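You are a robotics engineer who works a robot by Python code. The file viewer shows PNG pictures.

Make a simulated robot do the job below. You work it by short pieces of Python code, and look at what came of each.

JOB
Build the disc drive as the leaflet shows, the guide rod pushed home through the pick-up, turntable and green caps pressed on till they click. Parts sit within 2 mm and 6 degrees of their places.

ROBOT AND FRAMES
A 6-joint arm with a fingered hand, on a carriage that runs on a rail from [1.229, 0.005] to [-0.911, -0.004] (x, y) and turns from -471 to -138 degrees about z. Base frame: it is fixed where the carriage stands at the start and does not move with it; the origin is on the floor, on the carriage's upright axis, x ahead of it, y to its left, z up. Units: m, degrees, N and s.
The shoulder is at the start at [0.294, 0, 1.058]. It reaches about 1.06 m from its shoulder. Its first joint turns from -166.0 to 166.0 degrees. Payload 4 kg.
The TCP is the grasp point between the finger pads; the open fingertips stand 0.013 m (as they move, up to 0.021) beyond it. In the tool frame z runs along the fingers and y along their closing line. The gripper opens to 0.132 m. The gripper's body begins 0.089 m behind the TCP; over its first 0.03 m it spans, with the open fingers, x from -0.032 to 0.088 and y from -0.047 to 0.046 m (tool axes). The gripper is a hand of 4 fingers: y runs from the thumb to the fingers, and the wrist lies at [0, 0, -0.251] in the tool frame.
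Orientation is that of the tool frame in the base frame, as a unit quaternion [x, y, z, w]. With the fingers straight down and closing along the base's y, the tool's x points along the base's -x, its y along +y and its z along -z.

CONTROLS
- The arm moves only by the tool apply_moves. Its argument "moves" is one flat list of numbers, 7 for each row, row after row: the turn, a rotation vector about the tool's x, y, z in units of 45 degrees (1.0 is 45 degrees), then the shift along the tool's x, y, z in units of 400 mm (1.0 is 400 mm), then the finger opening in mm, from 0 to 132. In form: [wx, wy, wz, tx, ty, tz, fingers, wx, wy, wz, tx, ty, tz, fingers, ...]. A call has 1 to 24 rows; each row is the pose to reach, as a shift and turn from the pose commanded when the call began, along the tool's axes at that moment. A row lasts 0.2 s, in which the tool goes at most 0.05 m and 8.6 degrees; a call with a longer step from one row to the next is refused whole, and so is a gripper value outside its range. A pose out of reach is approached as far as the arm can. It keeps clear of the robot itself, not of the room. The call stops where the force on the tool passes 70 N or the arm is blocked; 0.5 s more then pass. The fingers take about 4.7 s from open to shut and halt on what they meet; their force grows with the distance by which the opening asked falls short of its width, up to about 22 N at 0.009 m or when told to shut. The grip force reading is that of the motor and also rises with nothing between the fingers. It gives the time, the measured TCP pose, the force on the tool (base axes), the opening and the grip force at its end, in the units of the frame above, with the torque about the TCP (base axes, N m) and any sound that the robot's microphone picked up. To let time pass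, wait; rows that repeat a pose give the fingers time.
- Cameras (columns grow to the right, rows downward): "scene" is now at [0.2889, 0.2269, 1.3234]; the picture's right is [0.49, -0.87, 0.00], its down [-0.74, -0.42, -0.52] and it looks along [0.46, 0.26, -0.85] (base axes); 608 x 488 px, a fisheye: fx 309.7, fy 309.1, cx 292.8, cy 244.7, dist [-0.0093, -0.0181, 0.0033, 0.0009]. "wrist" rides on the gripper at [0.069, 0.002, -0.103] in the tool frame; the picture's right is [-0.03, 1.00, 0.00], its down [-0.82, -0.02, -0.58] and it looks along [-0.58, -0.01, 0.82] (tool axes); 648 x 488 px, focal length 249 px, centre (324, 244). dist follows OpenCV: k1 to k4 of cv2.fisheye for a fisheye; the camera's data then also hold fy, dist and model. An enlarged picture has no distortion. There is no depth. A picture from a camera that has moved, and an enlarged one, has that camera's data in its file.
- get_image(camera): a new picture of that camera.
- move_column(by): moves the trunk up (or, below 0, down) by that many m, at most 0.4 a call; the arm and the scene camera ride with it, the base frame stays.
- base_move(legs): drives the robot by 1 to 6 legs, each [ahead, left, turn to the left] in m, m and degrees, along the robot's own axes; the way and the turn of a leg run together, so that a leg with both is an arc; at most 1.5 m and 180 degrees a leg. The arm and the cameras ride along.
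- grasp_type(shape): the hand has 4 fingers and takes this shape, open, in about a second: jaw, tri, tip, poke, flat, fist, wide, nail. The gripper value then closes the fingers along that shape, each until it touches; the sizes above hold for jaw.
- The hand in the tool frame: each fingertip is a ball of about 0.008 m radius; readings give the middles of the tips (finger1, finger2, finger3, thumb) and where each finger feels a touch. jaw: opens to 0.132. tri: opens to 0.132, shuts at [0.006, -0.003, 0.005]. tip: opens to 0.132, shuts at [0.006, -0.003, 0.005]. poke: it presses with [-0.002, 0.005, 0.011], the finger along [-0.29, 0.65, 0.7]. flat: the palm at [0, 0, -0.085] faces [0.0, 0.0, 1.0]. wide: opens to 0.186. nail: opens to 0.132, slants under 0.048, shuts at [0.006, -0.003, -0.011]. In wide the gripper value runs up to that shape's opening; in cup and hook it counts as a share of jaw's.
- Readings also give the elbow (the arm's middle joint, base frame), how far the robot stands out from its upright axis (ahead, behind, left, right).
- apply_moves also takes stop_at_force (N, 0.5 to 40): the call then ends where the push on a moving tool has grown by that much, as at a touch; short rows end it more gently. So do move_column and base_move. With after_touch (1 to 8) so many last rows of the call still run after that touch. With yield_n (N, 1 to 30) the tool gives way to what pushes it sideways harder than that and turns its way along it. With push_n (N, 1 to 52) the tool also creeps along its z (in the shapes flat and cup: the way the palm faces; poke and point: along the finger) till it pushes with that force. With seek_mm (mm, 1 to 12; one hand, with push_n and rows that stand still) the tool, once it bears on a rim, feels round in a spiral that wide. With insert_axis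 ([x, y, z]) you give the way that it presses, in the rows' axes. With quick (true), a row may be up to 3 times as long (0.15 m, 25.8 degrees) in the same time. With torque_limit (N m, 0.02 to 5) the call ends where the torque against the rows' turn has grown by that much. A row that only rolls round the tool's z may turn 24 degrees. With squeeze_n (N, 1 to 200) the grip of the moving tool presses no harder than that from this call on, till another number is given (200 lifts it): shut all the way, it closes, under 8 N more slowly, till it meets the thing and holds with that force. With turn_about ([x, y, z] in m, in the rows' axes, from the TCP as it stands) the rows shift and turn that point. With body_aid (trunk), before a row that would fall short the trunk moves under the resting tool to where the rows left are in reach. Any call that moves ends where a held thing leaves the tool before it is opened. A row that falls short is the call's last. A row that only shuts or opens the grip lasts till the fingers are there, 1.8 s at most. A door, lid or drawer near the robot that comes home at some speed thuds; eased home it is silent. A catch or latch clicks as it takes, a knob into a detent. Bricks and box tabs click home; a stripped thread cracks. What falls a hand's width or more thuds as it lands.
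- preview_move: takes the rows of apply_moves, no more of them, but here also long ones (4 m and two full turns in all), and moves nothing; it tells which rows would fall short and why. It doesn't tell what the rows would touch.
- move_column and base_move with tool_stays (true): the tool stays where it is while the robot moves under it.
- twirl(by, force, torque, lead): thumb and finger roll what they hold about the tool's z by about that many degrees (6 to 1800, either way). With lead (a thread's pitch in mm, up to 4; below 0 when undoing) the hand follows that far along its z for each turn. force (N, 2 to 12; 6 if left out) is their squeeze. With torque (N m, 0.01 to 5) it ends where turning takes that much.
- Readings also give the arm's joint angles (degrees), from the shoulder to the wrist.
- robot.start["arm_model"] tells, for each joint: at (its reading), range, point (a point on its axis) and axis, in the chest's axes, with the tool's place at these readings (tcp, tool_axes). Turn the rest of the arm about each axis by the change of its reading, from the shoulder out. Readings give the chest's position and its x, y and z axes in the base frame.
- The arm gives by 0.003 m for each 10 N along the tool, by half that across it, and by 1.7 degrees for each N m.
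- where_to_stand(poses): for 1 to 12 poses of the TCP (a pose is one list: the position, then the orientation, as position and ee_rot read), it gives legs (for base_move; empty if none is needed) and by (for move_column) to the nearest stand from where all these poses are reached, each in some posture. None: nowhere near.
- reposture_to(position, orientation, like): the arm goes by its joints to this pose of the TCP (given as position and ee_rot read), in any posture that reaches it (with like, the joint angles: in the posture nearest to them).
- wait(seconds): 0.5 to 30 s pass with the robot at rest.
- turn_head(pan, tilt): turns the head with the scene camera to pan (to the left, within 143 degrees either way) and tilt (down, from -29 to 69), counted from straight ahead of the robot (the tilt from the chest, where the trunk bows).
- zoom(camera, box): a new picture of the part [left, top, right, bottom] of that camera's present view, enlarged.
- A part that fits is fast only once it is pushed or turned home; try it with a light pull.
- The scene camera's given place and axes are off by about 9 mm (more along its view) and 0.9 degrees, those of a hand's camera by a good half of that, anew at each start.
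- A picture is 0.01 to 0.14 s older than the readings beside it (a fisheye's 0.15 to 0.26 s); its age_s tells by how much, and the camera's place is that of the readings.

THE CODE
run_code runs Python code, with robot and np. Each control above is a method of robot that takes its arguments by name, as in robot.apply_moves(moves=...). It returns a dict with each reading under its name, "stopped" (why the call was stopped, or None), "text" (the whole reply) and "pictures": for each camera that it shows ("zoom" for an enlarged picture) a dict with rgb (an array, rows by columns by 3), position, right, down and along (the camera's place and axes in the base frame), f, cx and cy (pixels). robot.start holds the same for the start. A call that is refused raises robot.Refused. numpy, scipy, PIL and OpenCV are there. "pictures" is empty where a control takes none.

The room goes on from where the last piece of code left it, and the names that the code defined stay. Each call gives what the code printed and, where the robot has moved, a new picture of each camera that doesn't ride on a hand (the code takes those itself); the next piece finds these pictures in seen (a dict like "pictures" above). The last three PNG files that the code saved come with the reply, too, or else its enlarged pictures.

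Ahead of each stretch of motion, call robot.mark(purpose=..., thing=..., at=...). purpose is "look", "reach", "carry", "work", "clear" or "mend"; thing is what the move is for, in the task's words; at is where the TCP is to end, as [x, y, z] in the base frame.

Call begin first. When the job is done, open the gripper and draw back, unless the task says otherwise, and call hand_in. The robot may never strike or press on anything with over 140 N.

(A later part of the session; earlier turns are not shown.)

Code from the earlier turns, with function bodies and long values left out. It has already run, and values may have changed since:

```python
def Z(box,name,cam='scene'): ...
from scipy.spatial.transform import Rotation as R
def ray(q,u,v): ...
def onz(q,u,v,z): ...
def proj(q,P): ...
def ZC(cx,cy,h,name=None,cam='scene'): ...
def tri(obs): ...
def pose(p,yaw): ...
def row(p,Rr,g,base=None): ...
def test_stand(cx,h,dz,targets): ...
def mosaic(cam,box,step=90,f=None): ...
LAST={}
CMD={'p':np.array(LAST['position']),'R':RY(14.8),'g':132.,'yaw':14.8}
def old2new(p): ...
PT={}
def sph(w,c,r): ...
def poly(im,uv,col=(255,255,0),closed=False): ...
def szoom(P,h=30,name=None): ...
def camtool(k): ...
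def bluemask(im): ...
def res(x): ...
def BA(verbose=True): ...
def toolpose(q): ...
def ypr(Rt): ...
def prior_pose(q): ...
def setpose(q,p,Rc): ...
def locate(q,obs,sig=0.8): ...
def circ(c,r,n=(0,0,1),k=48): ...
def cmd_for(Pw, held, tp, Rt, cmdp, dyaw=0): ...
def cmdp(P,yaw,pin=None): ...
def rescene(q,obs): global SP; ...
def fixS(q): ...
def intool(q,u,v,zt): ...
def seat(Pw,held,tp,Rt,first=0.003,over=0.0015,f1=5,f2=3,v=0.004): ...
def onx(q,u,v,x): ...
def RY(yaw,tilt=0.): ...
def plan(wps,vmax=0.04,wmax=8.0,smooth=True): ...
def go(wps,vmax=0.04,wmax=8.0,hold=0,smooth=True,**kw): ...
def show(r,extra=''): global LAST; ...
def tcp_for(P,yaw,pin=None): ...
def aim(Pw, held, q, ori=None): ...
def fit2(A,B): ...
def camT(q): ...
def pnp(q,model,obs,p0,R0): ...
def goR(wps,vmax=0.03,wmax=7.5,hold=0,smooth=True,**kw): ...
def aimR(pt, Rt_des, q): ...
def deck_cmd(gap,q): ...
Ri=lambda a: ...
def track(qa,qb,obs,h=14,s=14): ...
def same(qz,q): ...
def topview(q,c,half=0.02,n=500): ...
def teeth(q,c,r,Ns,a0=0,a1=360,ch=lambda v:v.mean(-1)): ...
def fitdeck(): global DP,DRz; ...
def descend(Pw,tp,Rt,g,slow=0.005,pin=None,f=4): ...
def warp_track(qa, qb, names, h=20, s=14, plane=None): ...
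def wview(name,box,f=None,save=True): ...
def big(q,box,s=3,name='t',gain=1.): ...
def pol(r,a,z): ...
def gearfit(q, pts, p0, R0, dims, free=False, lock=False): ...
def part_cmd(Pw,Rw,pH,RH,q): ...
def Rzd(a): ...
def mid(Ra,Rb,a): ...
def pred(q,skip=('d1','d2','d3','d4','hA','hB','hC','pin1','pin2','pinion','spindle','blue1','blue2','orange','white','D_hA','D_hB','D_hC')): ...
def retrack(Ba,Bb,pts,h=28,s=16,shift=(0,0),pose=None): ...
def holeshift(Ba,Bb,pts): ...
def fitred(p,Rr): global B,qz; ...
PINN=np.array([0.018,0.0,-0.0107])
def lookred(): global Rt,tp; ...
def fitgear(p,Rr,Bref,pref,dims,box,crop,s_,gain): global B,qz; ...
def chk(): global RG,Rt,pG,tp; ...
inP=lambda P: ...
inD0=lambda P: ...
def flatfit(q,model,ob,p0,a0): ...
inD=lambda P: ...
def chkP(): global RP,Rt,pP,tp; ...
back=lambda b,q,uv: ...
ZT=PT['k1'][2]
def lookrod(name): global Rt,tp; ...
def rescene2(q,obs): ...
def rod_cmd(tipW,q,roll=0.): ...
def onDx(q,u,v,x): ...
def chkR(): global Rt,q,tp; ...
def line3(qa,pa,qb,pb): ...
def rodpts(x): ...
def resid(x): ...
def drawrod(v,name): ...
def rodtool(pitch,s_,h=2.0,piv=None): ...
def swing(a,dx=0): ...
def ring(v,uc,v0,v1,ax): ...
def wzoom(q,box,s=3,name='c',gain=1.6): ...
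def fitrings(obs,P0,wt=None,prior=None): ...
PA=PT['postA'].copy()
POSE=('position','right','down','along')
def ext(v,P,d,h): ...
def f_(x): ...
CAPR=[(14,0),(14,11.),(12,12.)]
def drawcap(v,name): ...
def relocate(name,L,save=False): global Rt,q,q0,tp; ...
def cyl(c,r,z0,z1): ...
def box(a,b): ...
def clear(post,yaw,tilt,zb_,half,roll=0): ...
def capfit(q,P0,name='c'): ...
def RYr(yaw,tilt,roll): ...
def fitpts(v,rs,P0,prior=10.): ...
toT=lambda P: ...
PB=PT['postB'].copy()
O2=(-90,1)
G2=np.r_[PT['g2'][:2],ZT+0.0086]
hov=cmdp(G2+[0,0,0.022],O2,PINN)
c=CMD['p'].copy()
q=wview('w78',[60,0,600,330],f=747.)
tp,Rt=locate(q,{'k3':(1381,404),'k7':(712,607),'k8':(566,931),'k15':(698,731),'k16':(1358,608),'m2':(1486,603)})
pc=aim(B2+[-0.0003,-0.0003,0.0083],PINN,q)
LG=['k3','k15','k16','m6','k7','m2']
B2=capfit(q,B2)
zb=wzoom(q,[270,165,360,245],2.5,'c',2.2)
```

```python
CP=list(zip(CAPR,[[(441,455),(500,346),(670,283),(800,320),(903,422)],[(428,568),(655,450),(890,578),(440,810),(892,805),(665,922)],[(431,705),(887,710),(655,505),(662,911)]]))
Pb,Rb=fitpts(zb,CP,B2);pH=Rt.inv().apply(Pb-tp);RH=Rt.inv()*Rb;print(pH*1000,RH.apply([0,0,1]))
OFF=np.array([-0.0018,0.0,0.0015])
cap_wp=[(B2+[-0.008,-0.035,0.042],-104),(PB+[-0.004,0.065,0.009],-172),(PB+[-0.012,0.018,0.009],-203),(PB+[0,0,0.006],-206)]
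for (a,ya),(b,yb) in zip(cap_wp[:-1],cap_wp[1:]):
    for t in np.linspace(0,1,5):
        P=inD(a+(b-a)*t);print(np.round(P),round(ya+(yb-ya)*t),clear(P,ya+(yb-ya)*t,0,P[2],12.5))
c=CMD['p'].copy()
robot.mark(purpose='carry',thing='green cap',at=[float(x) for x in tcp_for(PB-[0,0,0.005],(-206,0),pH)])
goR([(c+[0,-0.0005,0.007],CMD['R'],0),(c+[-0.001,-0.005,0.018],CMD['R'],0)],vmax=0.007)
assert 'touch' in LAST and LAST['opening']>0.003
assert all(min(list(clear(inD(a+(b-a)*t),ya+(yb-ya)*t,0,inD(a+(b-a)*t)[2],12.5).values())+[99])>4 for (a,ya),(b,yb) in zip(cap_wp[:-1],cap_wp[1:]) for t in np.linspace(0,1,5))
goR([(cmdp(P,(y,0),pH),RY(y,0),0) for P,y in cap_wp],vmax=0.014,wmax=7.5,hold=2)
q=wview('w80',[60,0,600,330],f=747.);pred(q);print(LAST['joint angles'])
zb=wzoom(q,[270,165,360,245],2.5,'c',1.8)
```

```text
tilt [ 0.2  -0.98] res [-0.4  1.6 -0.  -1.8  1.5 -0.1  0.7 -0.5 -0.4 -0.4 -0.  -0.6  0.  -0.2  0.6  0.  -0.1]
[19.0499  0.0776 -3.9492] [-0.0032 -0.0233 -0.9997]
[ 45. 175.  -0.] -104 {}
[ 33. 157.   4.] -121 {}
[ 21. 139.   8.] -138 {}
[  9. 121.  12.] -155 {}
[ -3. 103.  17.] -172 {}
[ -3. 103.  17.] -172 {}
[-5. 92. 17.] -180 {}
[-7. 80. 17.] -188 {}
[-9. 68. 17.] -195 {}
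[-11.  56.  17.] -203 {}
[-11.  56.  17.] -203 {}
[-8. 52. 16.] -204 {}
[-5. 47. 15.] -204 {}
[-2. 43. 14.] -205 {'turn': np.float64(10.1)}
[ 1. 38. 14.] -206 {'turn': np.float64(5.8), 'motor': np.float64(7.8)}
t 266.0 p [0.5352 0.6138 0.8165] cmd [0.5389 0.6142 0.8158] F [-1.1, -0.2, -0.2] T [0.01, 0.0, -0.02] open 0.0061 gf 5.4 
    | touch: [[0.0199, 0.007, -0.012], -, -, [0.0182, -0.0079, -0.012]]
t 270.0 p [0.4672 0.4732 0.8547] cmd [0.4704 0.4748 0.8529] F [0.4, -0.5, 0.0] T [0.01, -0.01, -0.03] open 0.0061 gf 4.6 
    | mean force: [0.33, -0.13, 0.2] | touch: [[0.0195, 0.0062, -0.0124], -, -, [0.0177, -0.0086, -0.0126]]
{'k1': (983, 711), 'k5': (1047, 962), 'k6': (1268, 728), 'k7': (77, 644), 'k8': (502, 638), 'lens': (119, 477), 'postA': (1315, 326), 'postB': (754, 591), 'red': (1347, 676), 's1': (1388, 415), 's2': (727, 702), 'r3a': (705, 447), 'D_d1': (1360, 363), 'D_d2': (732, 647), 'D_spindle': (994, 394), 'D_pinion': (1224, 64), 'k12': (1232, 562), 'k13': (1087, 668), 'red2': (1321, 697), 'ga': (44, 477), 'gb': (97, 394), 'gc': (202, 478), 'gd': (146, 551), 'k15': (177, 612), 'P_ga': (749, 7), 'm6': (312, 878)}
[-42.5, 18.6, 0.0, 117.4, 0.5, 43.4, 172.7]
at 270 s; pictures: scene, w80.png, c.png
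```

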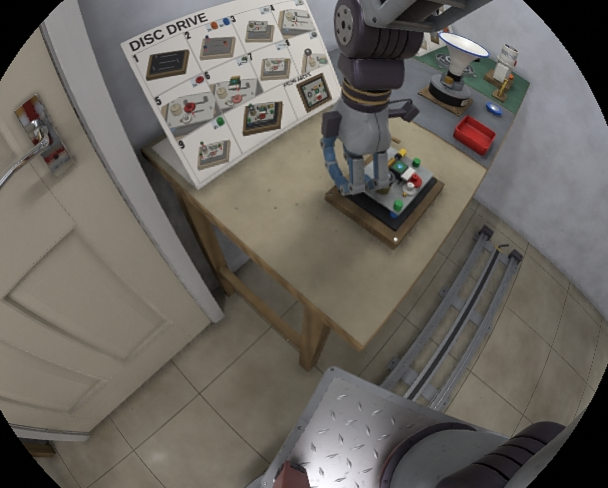

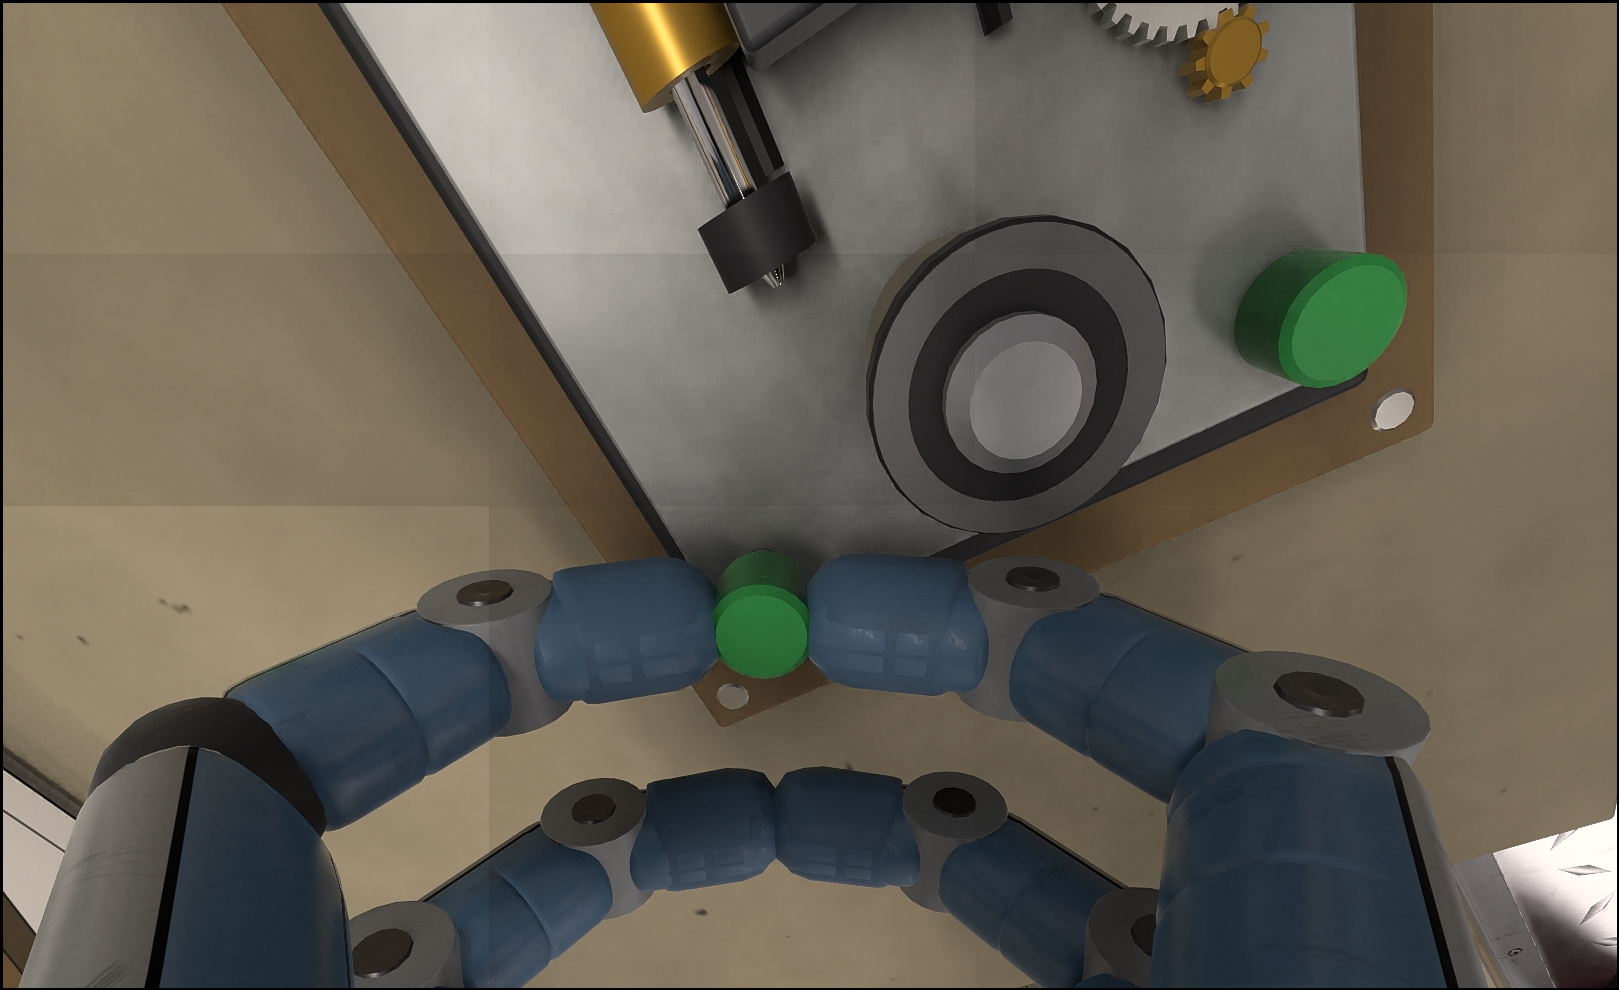

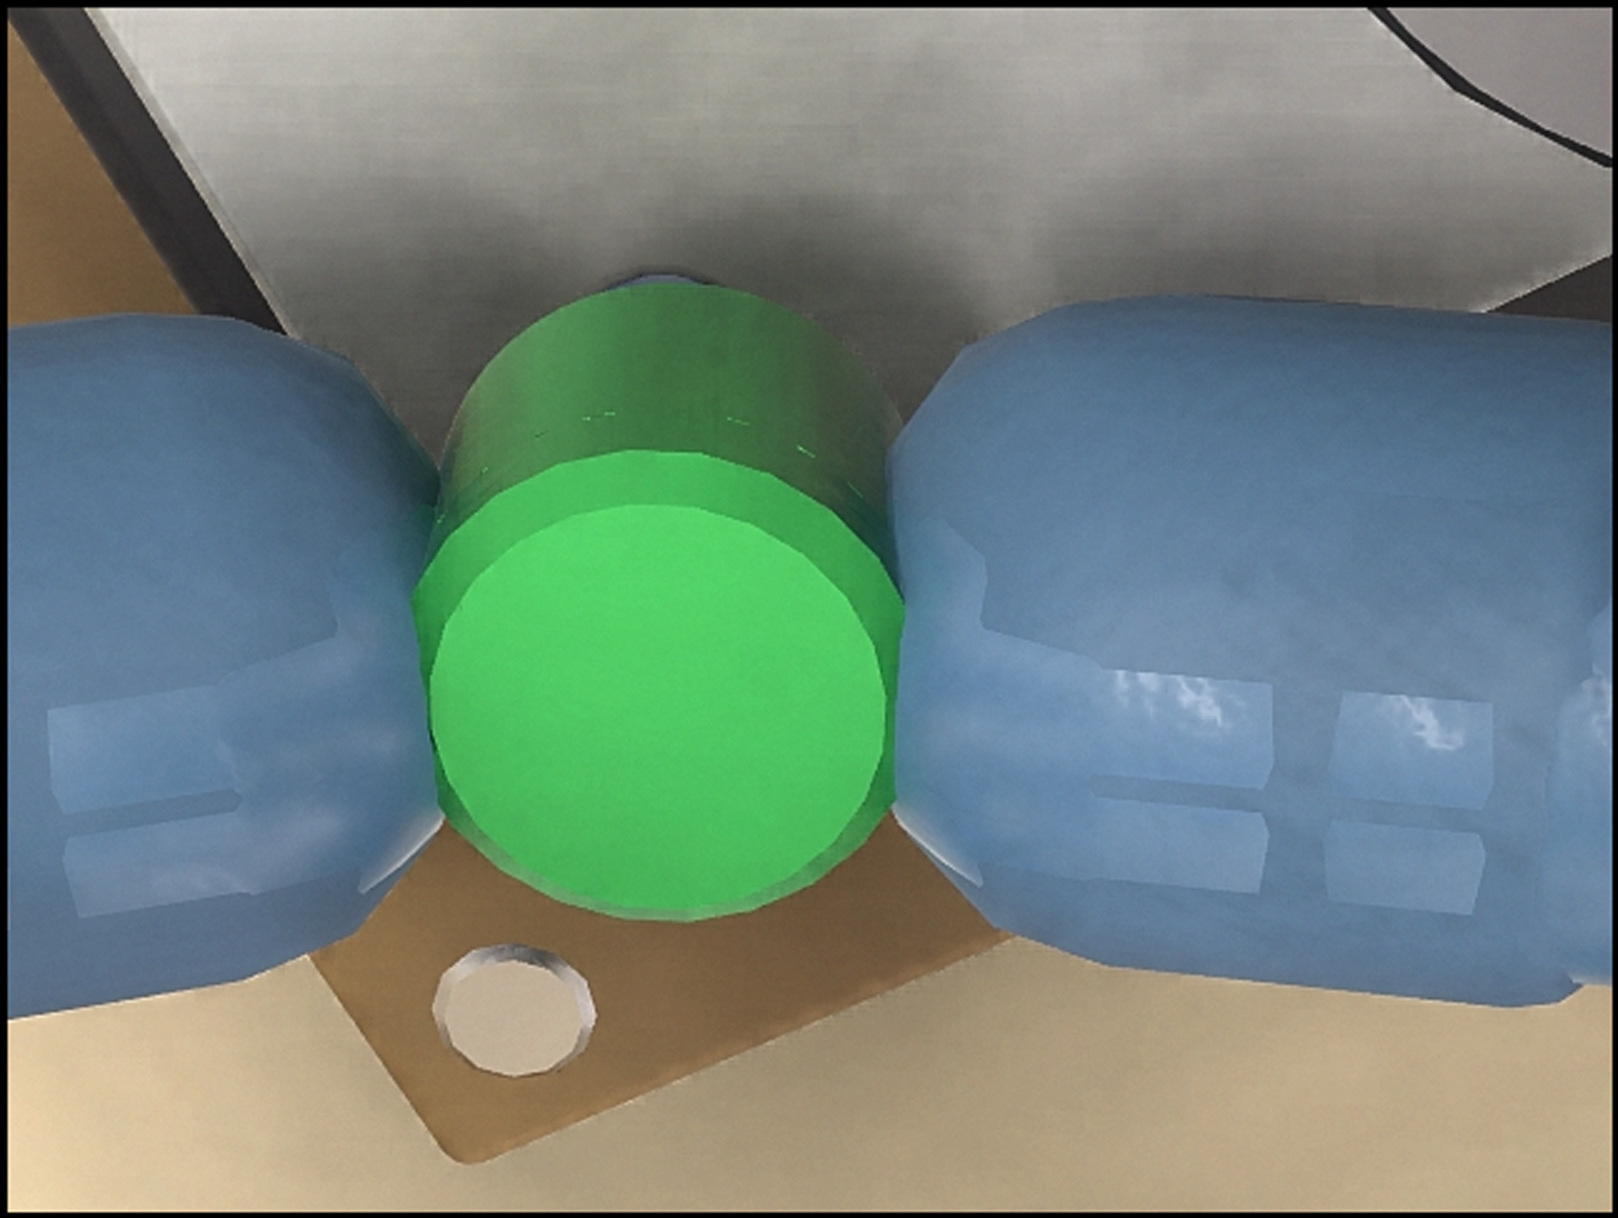

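```python
PT['TTtop']=DP+DRz.apply([0.01615,-0.0001,0.0339]);PT['capA']=PA+[0,0,0.0046]
tp,Rt=locate(q,{'k7':(82,640),'s1':(1393,410),'s2':(732.5,696.5),'D_pinion':(1235,53),'k12':(1237,558),'k15':(181,608)});zb.update({k:q[k] for k in POSE})
print(proj(q,PT['TTtop']),proj(q,PT['capA']),proj(zb,PB-[0,0,0.0077]))
print('cap-post',(tp+Rt.apply(pH)-PB)*1000,(Rt*RH).apply([0,0,1]))
RB=RY(-204,0);pc,Rc=aimR(PB+[0,0,0.0012]-RB.apply(pH),RB,q);print((pc-CMD['p'])*1000,ypr(Rc),ypr(CMD['R']))
```

```text
e [-0.39  1.42  0.67] [-0.06 -0.06  0.04] {'k7': [-1.0, -0.2], 's1': [1.5, -0.6], 's2': [0.3, 0.5], 'D_pinion': [-0.6, 0.6], 'k12': [-0.3, -0.2], 'k15': [0.5, -0.2]}
tool [468.63 474.01 853.84] [154.29  -0.04   0.52] minus cmd [-1.81 -0.74  0.95] minus reading [ 1.43  0.81 -0.86]
[1027.7988  400.1827] [1346.431   322.5384] [670.3003 343.1751]
cap-post [ 0.0266 -0.6927  5.3836] [0.0066 0.0134 0.9999]
[-0.2703  0.142  -4.2481] [155.71   0.04  -0.52] [154.   0.  -0.]
at 270 s; pictures: none, as the robot has not moved
```

```python
goR([(pc,Rc,0)],vmax=0.002,wmax=1,hold=2,stop_at_force=3)
LB=['k7','s1','s2','D_pinion','k12','k15']
relocate('w81',LB);cp=(tp+Rt.apply(pH)-PB)*1000;print('cap-post',cp)
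if np.hypot(*cp[:2])<0.75:
    goR([(CMD['p']+np.r_[-cp[:2]*0.4,-5.2-cp[2]]/1000,CMD['R'],0)],vmax=0.0014,hold=2,stop_at_force=3)
    relocate('w82',LB);cp=(tp+Rt.apply(pH)-PB)*1000;print('cap-post',cp)
zb=wzoom(q,[270,165,360,245],2.5,'c',1.8);Pb=np.r_[PB[:2],(tp+Rt.apply(pH))[2]];Rb=R.identity();drawcap(zb,'c')
```

```text
t 271.2 p [0.4683 0.4734 0.8512] cmd [0.4702 0.4749 0.8486] F [0.1, -0.9, 0.0] T [0.02, 0.05, -0.01] open 0.0061 gf 5.2 
    | mean force: [0.16, 0.28, -0.05] | touch: [[0.0201, 0.0059, -0.0117], -, -, [0.0183, -0.0074, -0.0121]]
e [-0.51 -0.13  0.12] [-0.03  0.03  0.04] {'k7': [0.2, -0.1], 's1': [0.1, -0.0], 's2': [-0.0, 0.1], 'D_pinion': [0.1, -0.1], 'k12': [-0.4, 0.1], 'k15': [-0.0, 0.2]}
tool [469.21 474.4  849.57] [155.92   0.22  -0.34] minus cmd [-0.96 -0.5   0.93] minus reading [ 0.91  1.   -1.63]
cap-post [0.8571 0.2479 1.1624]
at 271 s; pictures: scene, c.png
```

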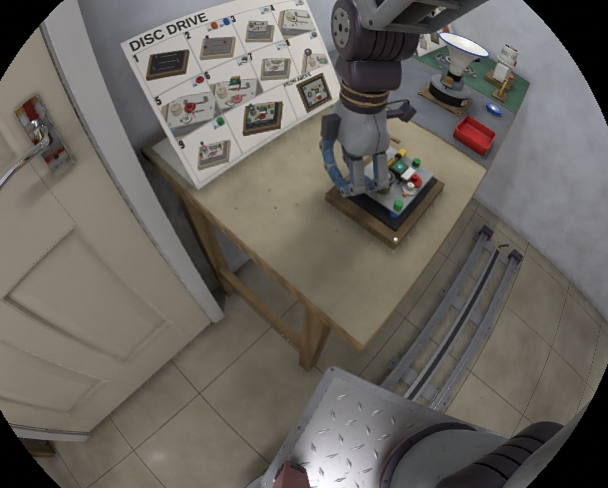

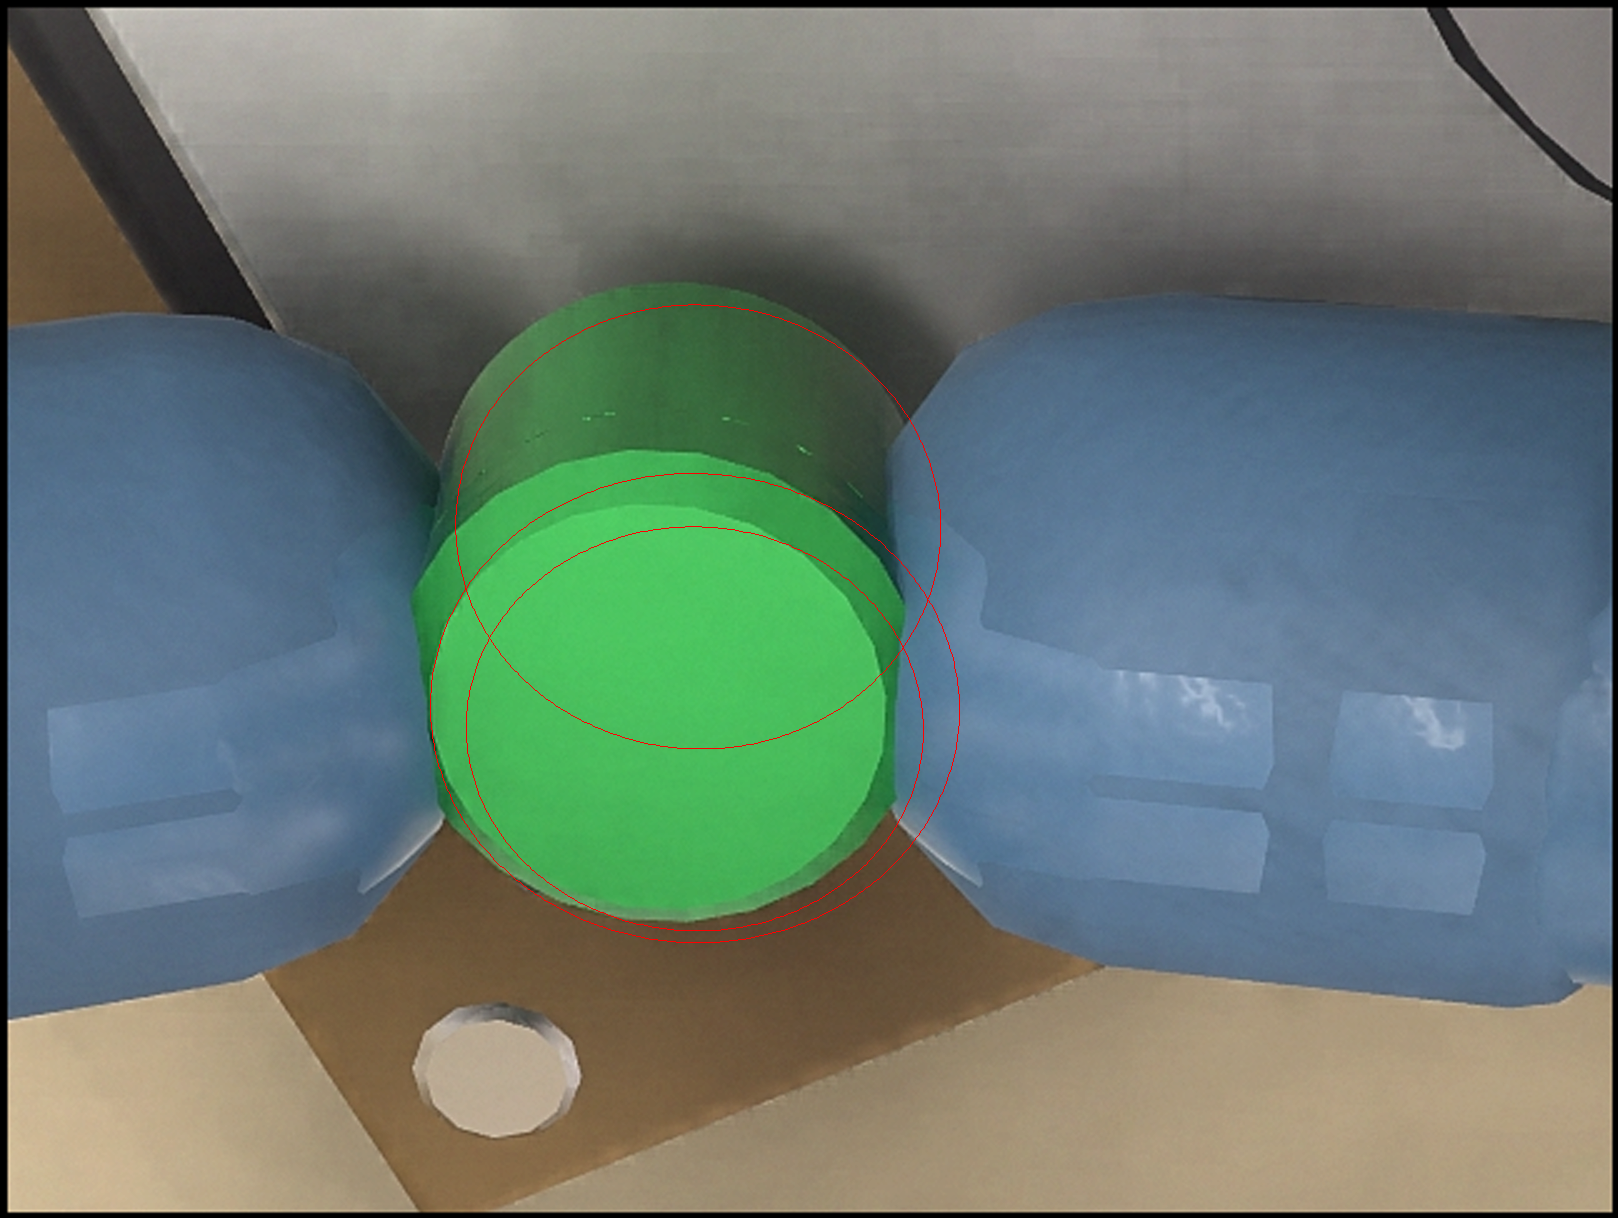

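```python
c=CMD['p']+[-0.0009,-0.0003,0]
goR([(c+[0,0,-0.0015],CMD['R'],0),(c+[0,0,-0.0063],CMD['R'],0)],vmax=0.0012,hold=2,stop_at_force=3,smooth=False)
relocate('w82',LB);cp=(tp+Rt.apply(pH)-PB)*1000;print('cap-post',cp)
zb=wzoom(q,[270,165,360,245],2.5,'c',1.8);Pb=np.r_[PB[:2],(tp+Rt.apply(pH))[2]];Rb=R.identity();drawcap(zb,'c')
```

```text
t 273.1 p [0.4685 0.473  0.8424] cmd [0.4693 0.4746 0.8423] F [1.0, -0.6, 1.5] T [0.01, 0.02, 0.03] open 0.005 gf 3.6 
    | mean force: [0.79, -0.77, 0.17] | touch: [[0.0193, 0.0064, -0.0114], -, -, [0.0179, -0.0084, -0.0108]]
e [ 0.71 -0.09  0.18] [-0.05 -0.03 -0.08] {'s1': [-0.1, 0.1], 's2': [-0.2, -0.1], 'D_pinion': [0.0, 0.0], 'k12': [0.2, -0.1], 'k15': [0.0, -0.0]}
tool [467.53 474.08 843.36] [155.91   0.25  -0.27] minus cmd [-1.75 -0.52  1.02] minus reading [-0.97  1.08  0.96]
cap-post [-0.8295 -0.0871 -5.0677]
at 273 s; pictures: scene, c.png
```

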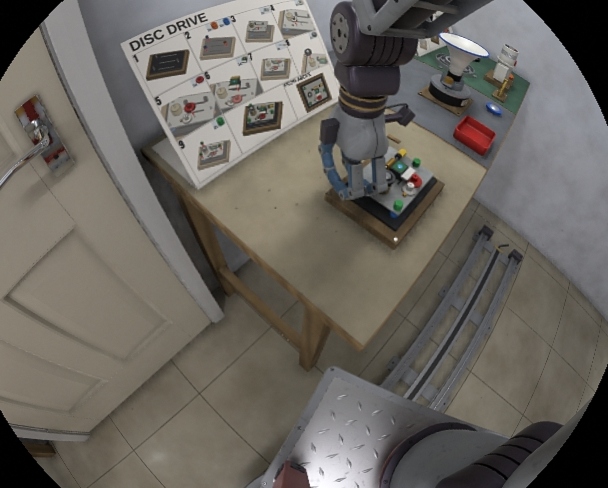

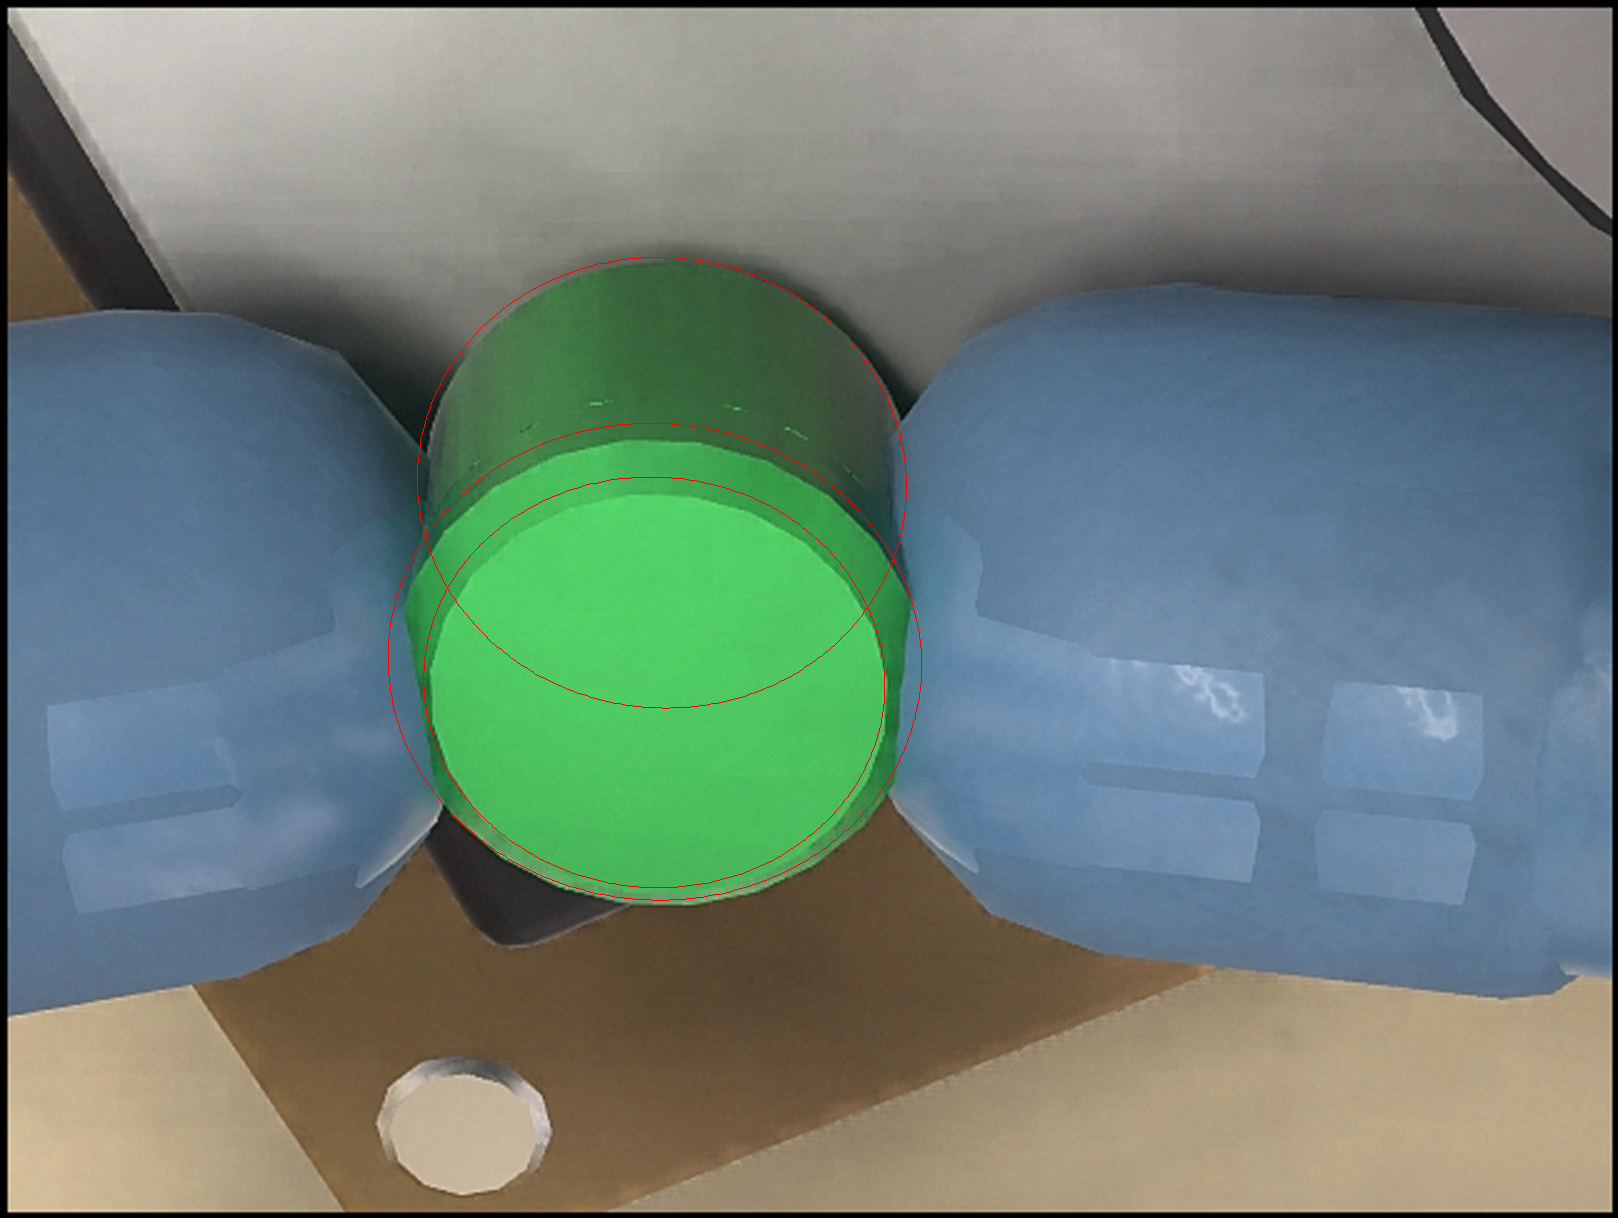

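```python
c=CMD['p'].copy();fw=np.array([0.91,-0.41,0])
robot.mark(purpose='work',thing='green cap',at=[float(x) for x in PB+[0,0,0.0045]-Rt.apply([0.018,0,-0.003])])
goR([(c+[0,0,0.0003],CMD['R'],17)],hold=2)
goR([(c+0.001*fw+[0,0,0.0146],CMD['R'],17)],vmax=0.005,hold=1)
relocate('w83',LB,True);npo=(tp+Rt.apply([0.018,0,-0.003])-PB)*1000;print('nail-post',npo)
B=capfit(q,PB-[0,0,0.0056])
assert npo[2]>7.6 and np.hypot(*npo[:2])<2 and np.linalg.norm((B-PB)[:2])<0.0008
c=CMD['p'].copy()
goR([(c,CMD['R'],0)],hold=3,squeeze_n=8)
goR([(c+[0,0,-0.0098],CMD['R'],0)],vmax=0.0012,hold=1,stop_at_force=10)
relocate('w84',LB,True);print('nail-post',(tp+Rt.apply([0.018,0,-0.003])-PB)*1000)
```

```text
t 274.9 p [0.4685 0.4731 0.8424] cmd [0.4693 0.4746 0.8426] F [-0.5, -0.1, 0.4] T [0.02, -0.01, 0.0] open 0.0168 gf 0.1 
    | mean force: [-0.25, -0.55, 0.24]
t 275.9 p [0.4674 0.4725 0.8576] cmd [0.4702 0.4742 0.8569] F [0.8, 0.8, -0.6] T [0.02, 0.01, 0.0] open 0.0168 gf 0.1 
e [-0.29  0.53 -0.97] [ 0.06  0.06 -0.01] {'s1': [-0.2, 0.1], 's2': [0.1, 0.2], 'D_pinion': [0.1, -0.2], 'k12': [-0.4, 0.1], 'k15': [0.2, 0.0]}
tool [468.78 474.   858.1 ] [155.92   0.27  -0.26] minus cmd [-1.4  -0.19  1.16] minus reading [1.38 1.5  0.5 ]
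nail-post [-0.5053  0.3294  8.7161]
free [-0.32  0.19 -0.06] 27.7
on plane [-0.3   0.18 -0.17] 27.7
t 277.5 p [0.4675 0.4725 0.8575] cmd [0.4702 0.4742 0.8569] F [-0.4, 0.0, 0.2] T [0.01, -0.01, -0.02] open 0.0001 gf 2.3 
    | mean force: [0.1, -0.02, 0.13]
t 279.9 p [0.4689 0.4735 0.8538] cmd [0.4702 0.4742 0.8532] F [-0.1, -0.1, 2.3] T [-0.03, -0.06, 0.0] open 0.0001 gf 7.8 STOP stopped in row 10: the force on the tool changed by as much as was asked; the commanded pose now lies on the row's line, as far along as the tool got
    | heard: snap | stopped in row 10: the force on the tool changed by as much as was asked; the commanded pose now lies on the row's line, as far along as the tool got
e [ 0.8  -0.13 -0.04] [-0.    0.06  0.12] {'k7': [-0.0, 0.2], 's1': [0.4, 0.0], 's2': [-0.0, -0.6], 'D_pinion': [0.0, -0.3], 'k12': [-0.9, 0.6], 'k15': [0.2, 0.2]}
tool [469.   474.77 853.73] [155.96  -0.23  -0.24] minus cmd [-1.18  0.58  0.5 ] minus reading [ 0.1   1.27 -0.07]
nail-post [-0.2996  1.1106  4.4855]
at 280 s; pictures: scene, w83.png, w84.png
```

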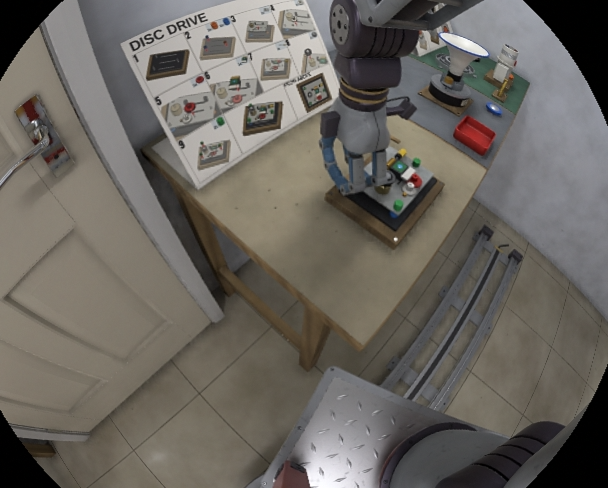

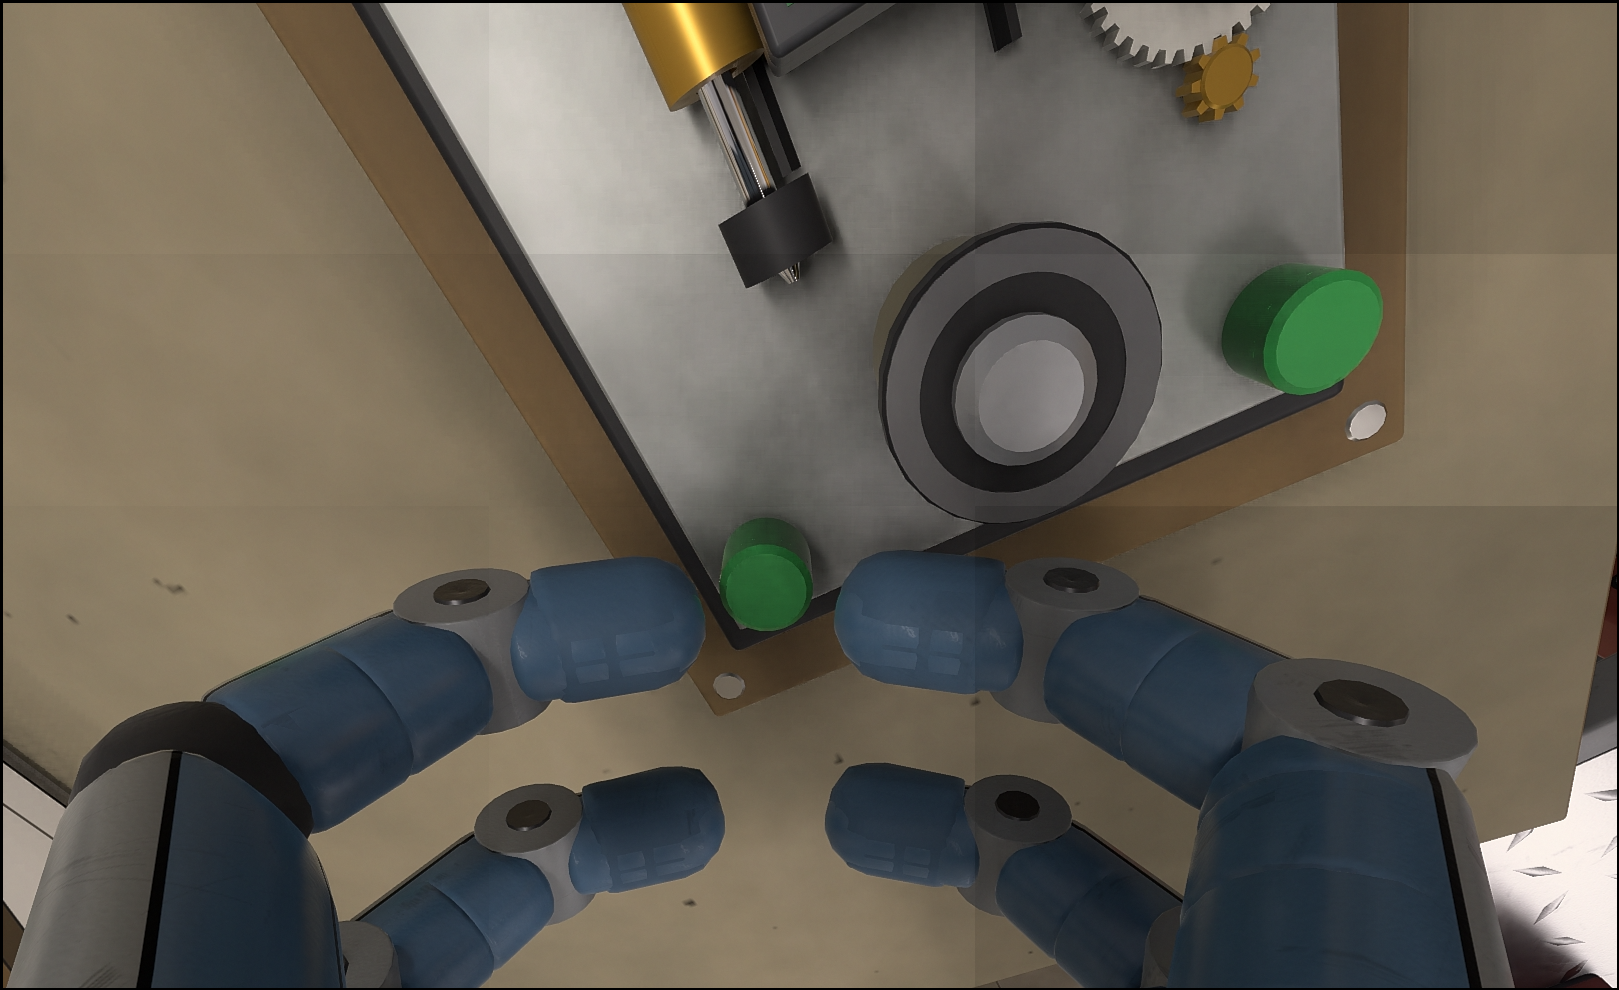

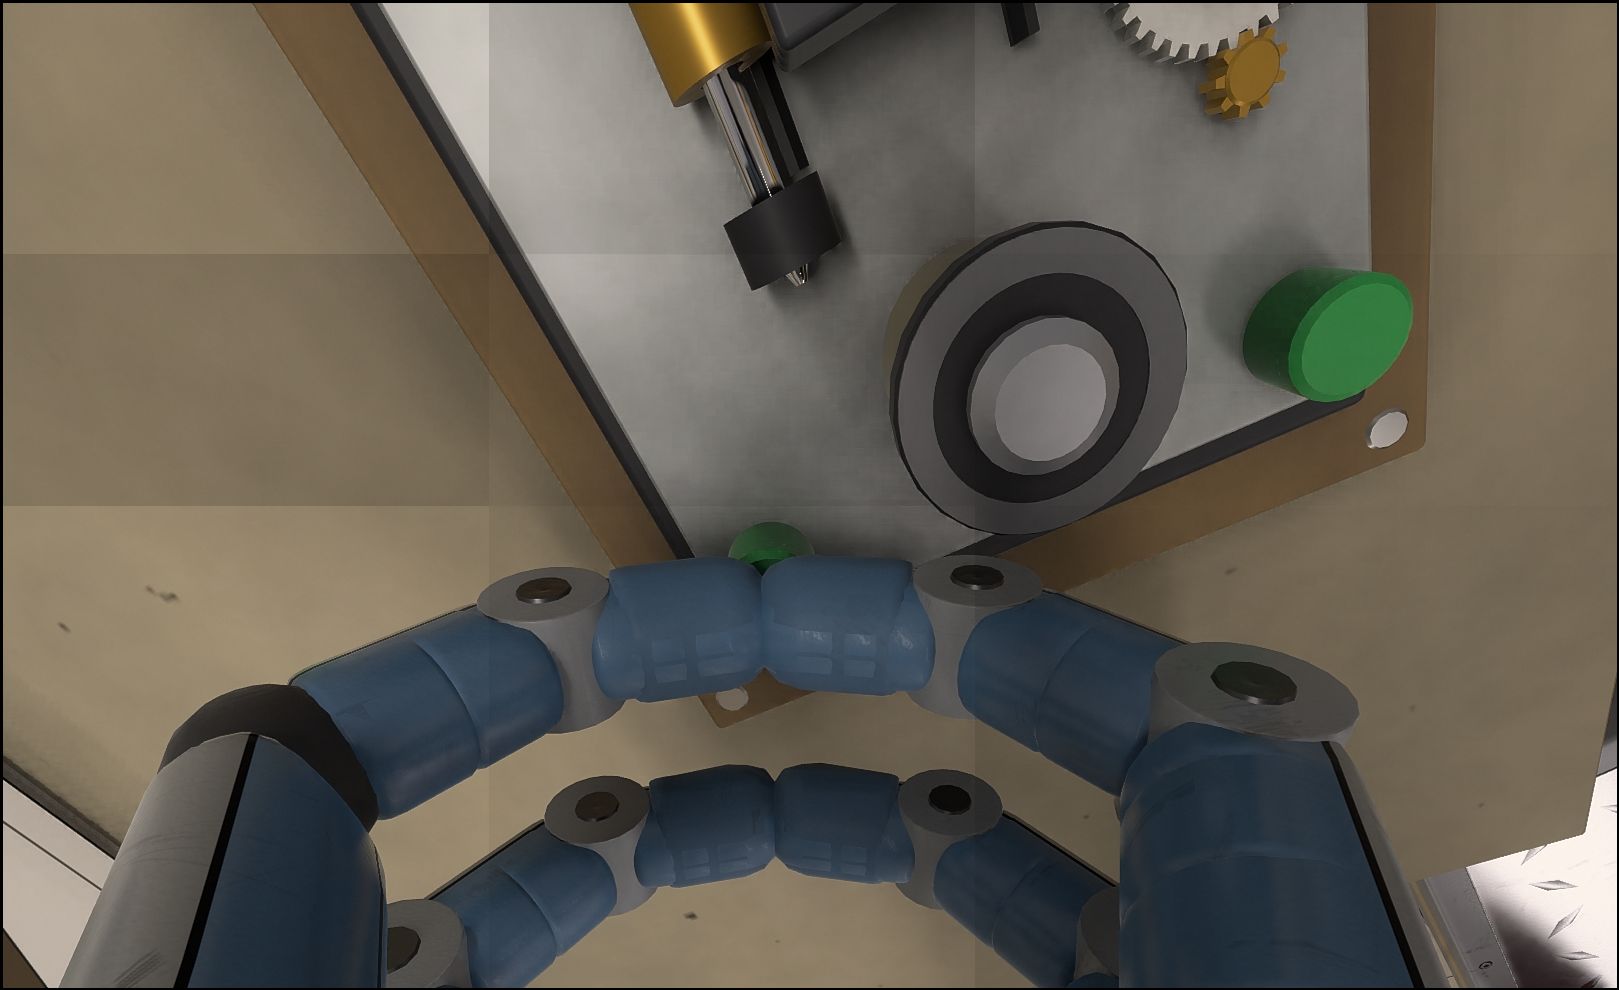

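```python
c=CMD['p'].copy();end=np.array([0.555,0.465,1.0])
robot.mark(purpose='clear',thing='disc drive',at=[float(x) for x in end])
goR([(c+[-0.001,0.001,0.012],CMD['R'],0),(c+[0,0.001,0.05],CMD['R'],15),(end,RY(-198),100)],vmax=0.014,hold=3)
q=wview('w85',[160,0,500,260],f=249*4.5);pred(q)
s1=szoom(DP+[0.05,0,0.0],50,None);sb=big(s1,[0,0,608,608],2,'b',1.2)
```

```text
t 283.8 p [0.5529 0.4641 0.9996] cmd [0.555 0.465 1.   ] F [-0.4, -0.4, -0.5] T [-0.01, 0.0, 0.0] open 0.0933 gf 0.1 
    | mean force: [0.24, -0.09, 0.23]
{'g1': (1385, 935), 'g2': (157, 901), 'k1': (929, 1047), 'k6': (1144, 1086), 'k7': (231, 909), 'k8': (571, 946), 'lens': (364, 808), 'postA': (1118, 848), 'postB': (802, 944), 'postC': (889, 361), 'red': (1184, 1047), 'rodtip': (347, 110), 's1': (1199, 880), 's2': (745, 1014), 's3': (486, 357), 's4': (1108, 89), 'r3a': (775, 848), 'r3b': (672, 545), 'D_d1': (1152, 863), 'D_d2': (775, 975), 'D_d3': (575, 434), 'D_d4': (1065, 234), 'D_spindle': (950, 872), 'D_pin1': (1072, 675), 'D_pin2': (1036, 586), 'D_pinion': (1073, 731), 'k12': (1116, 957), 'k13': (1010, 1022), 'k9': (1202, 486), 'red2': (1167, 1061), 'ga': (310, 800), 'gb': (374, 756), 'gc': (421, 815), 'gd': (357, 856), 'k14': (317, 624), 'k15': (323, 895), 'k17': (216, 65), 'P_ga': (862, 703), 'P_gb': (832, 597), 'P_gc': (921, 564), 'P_gd': (946, 673), 'm6': (337, 1130), 'TTtop': (957, 889), 'capA': (1124, 856)}
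at 284 s; pictures: scene, w85.png, b.png
```

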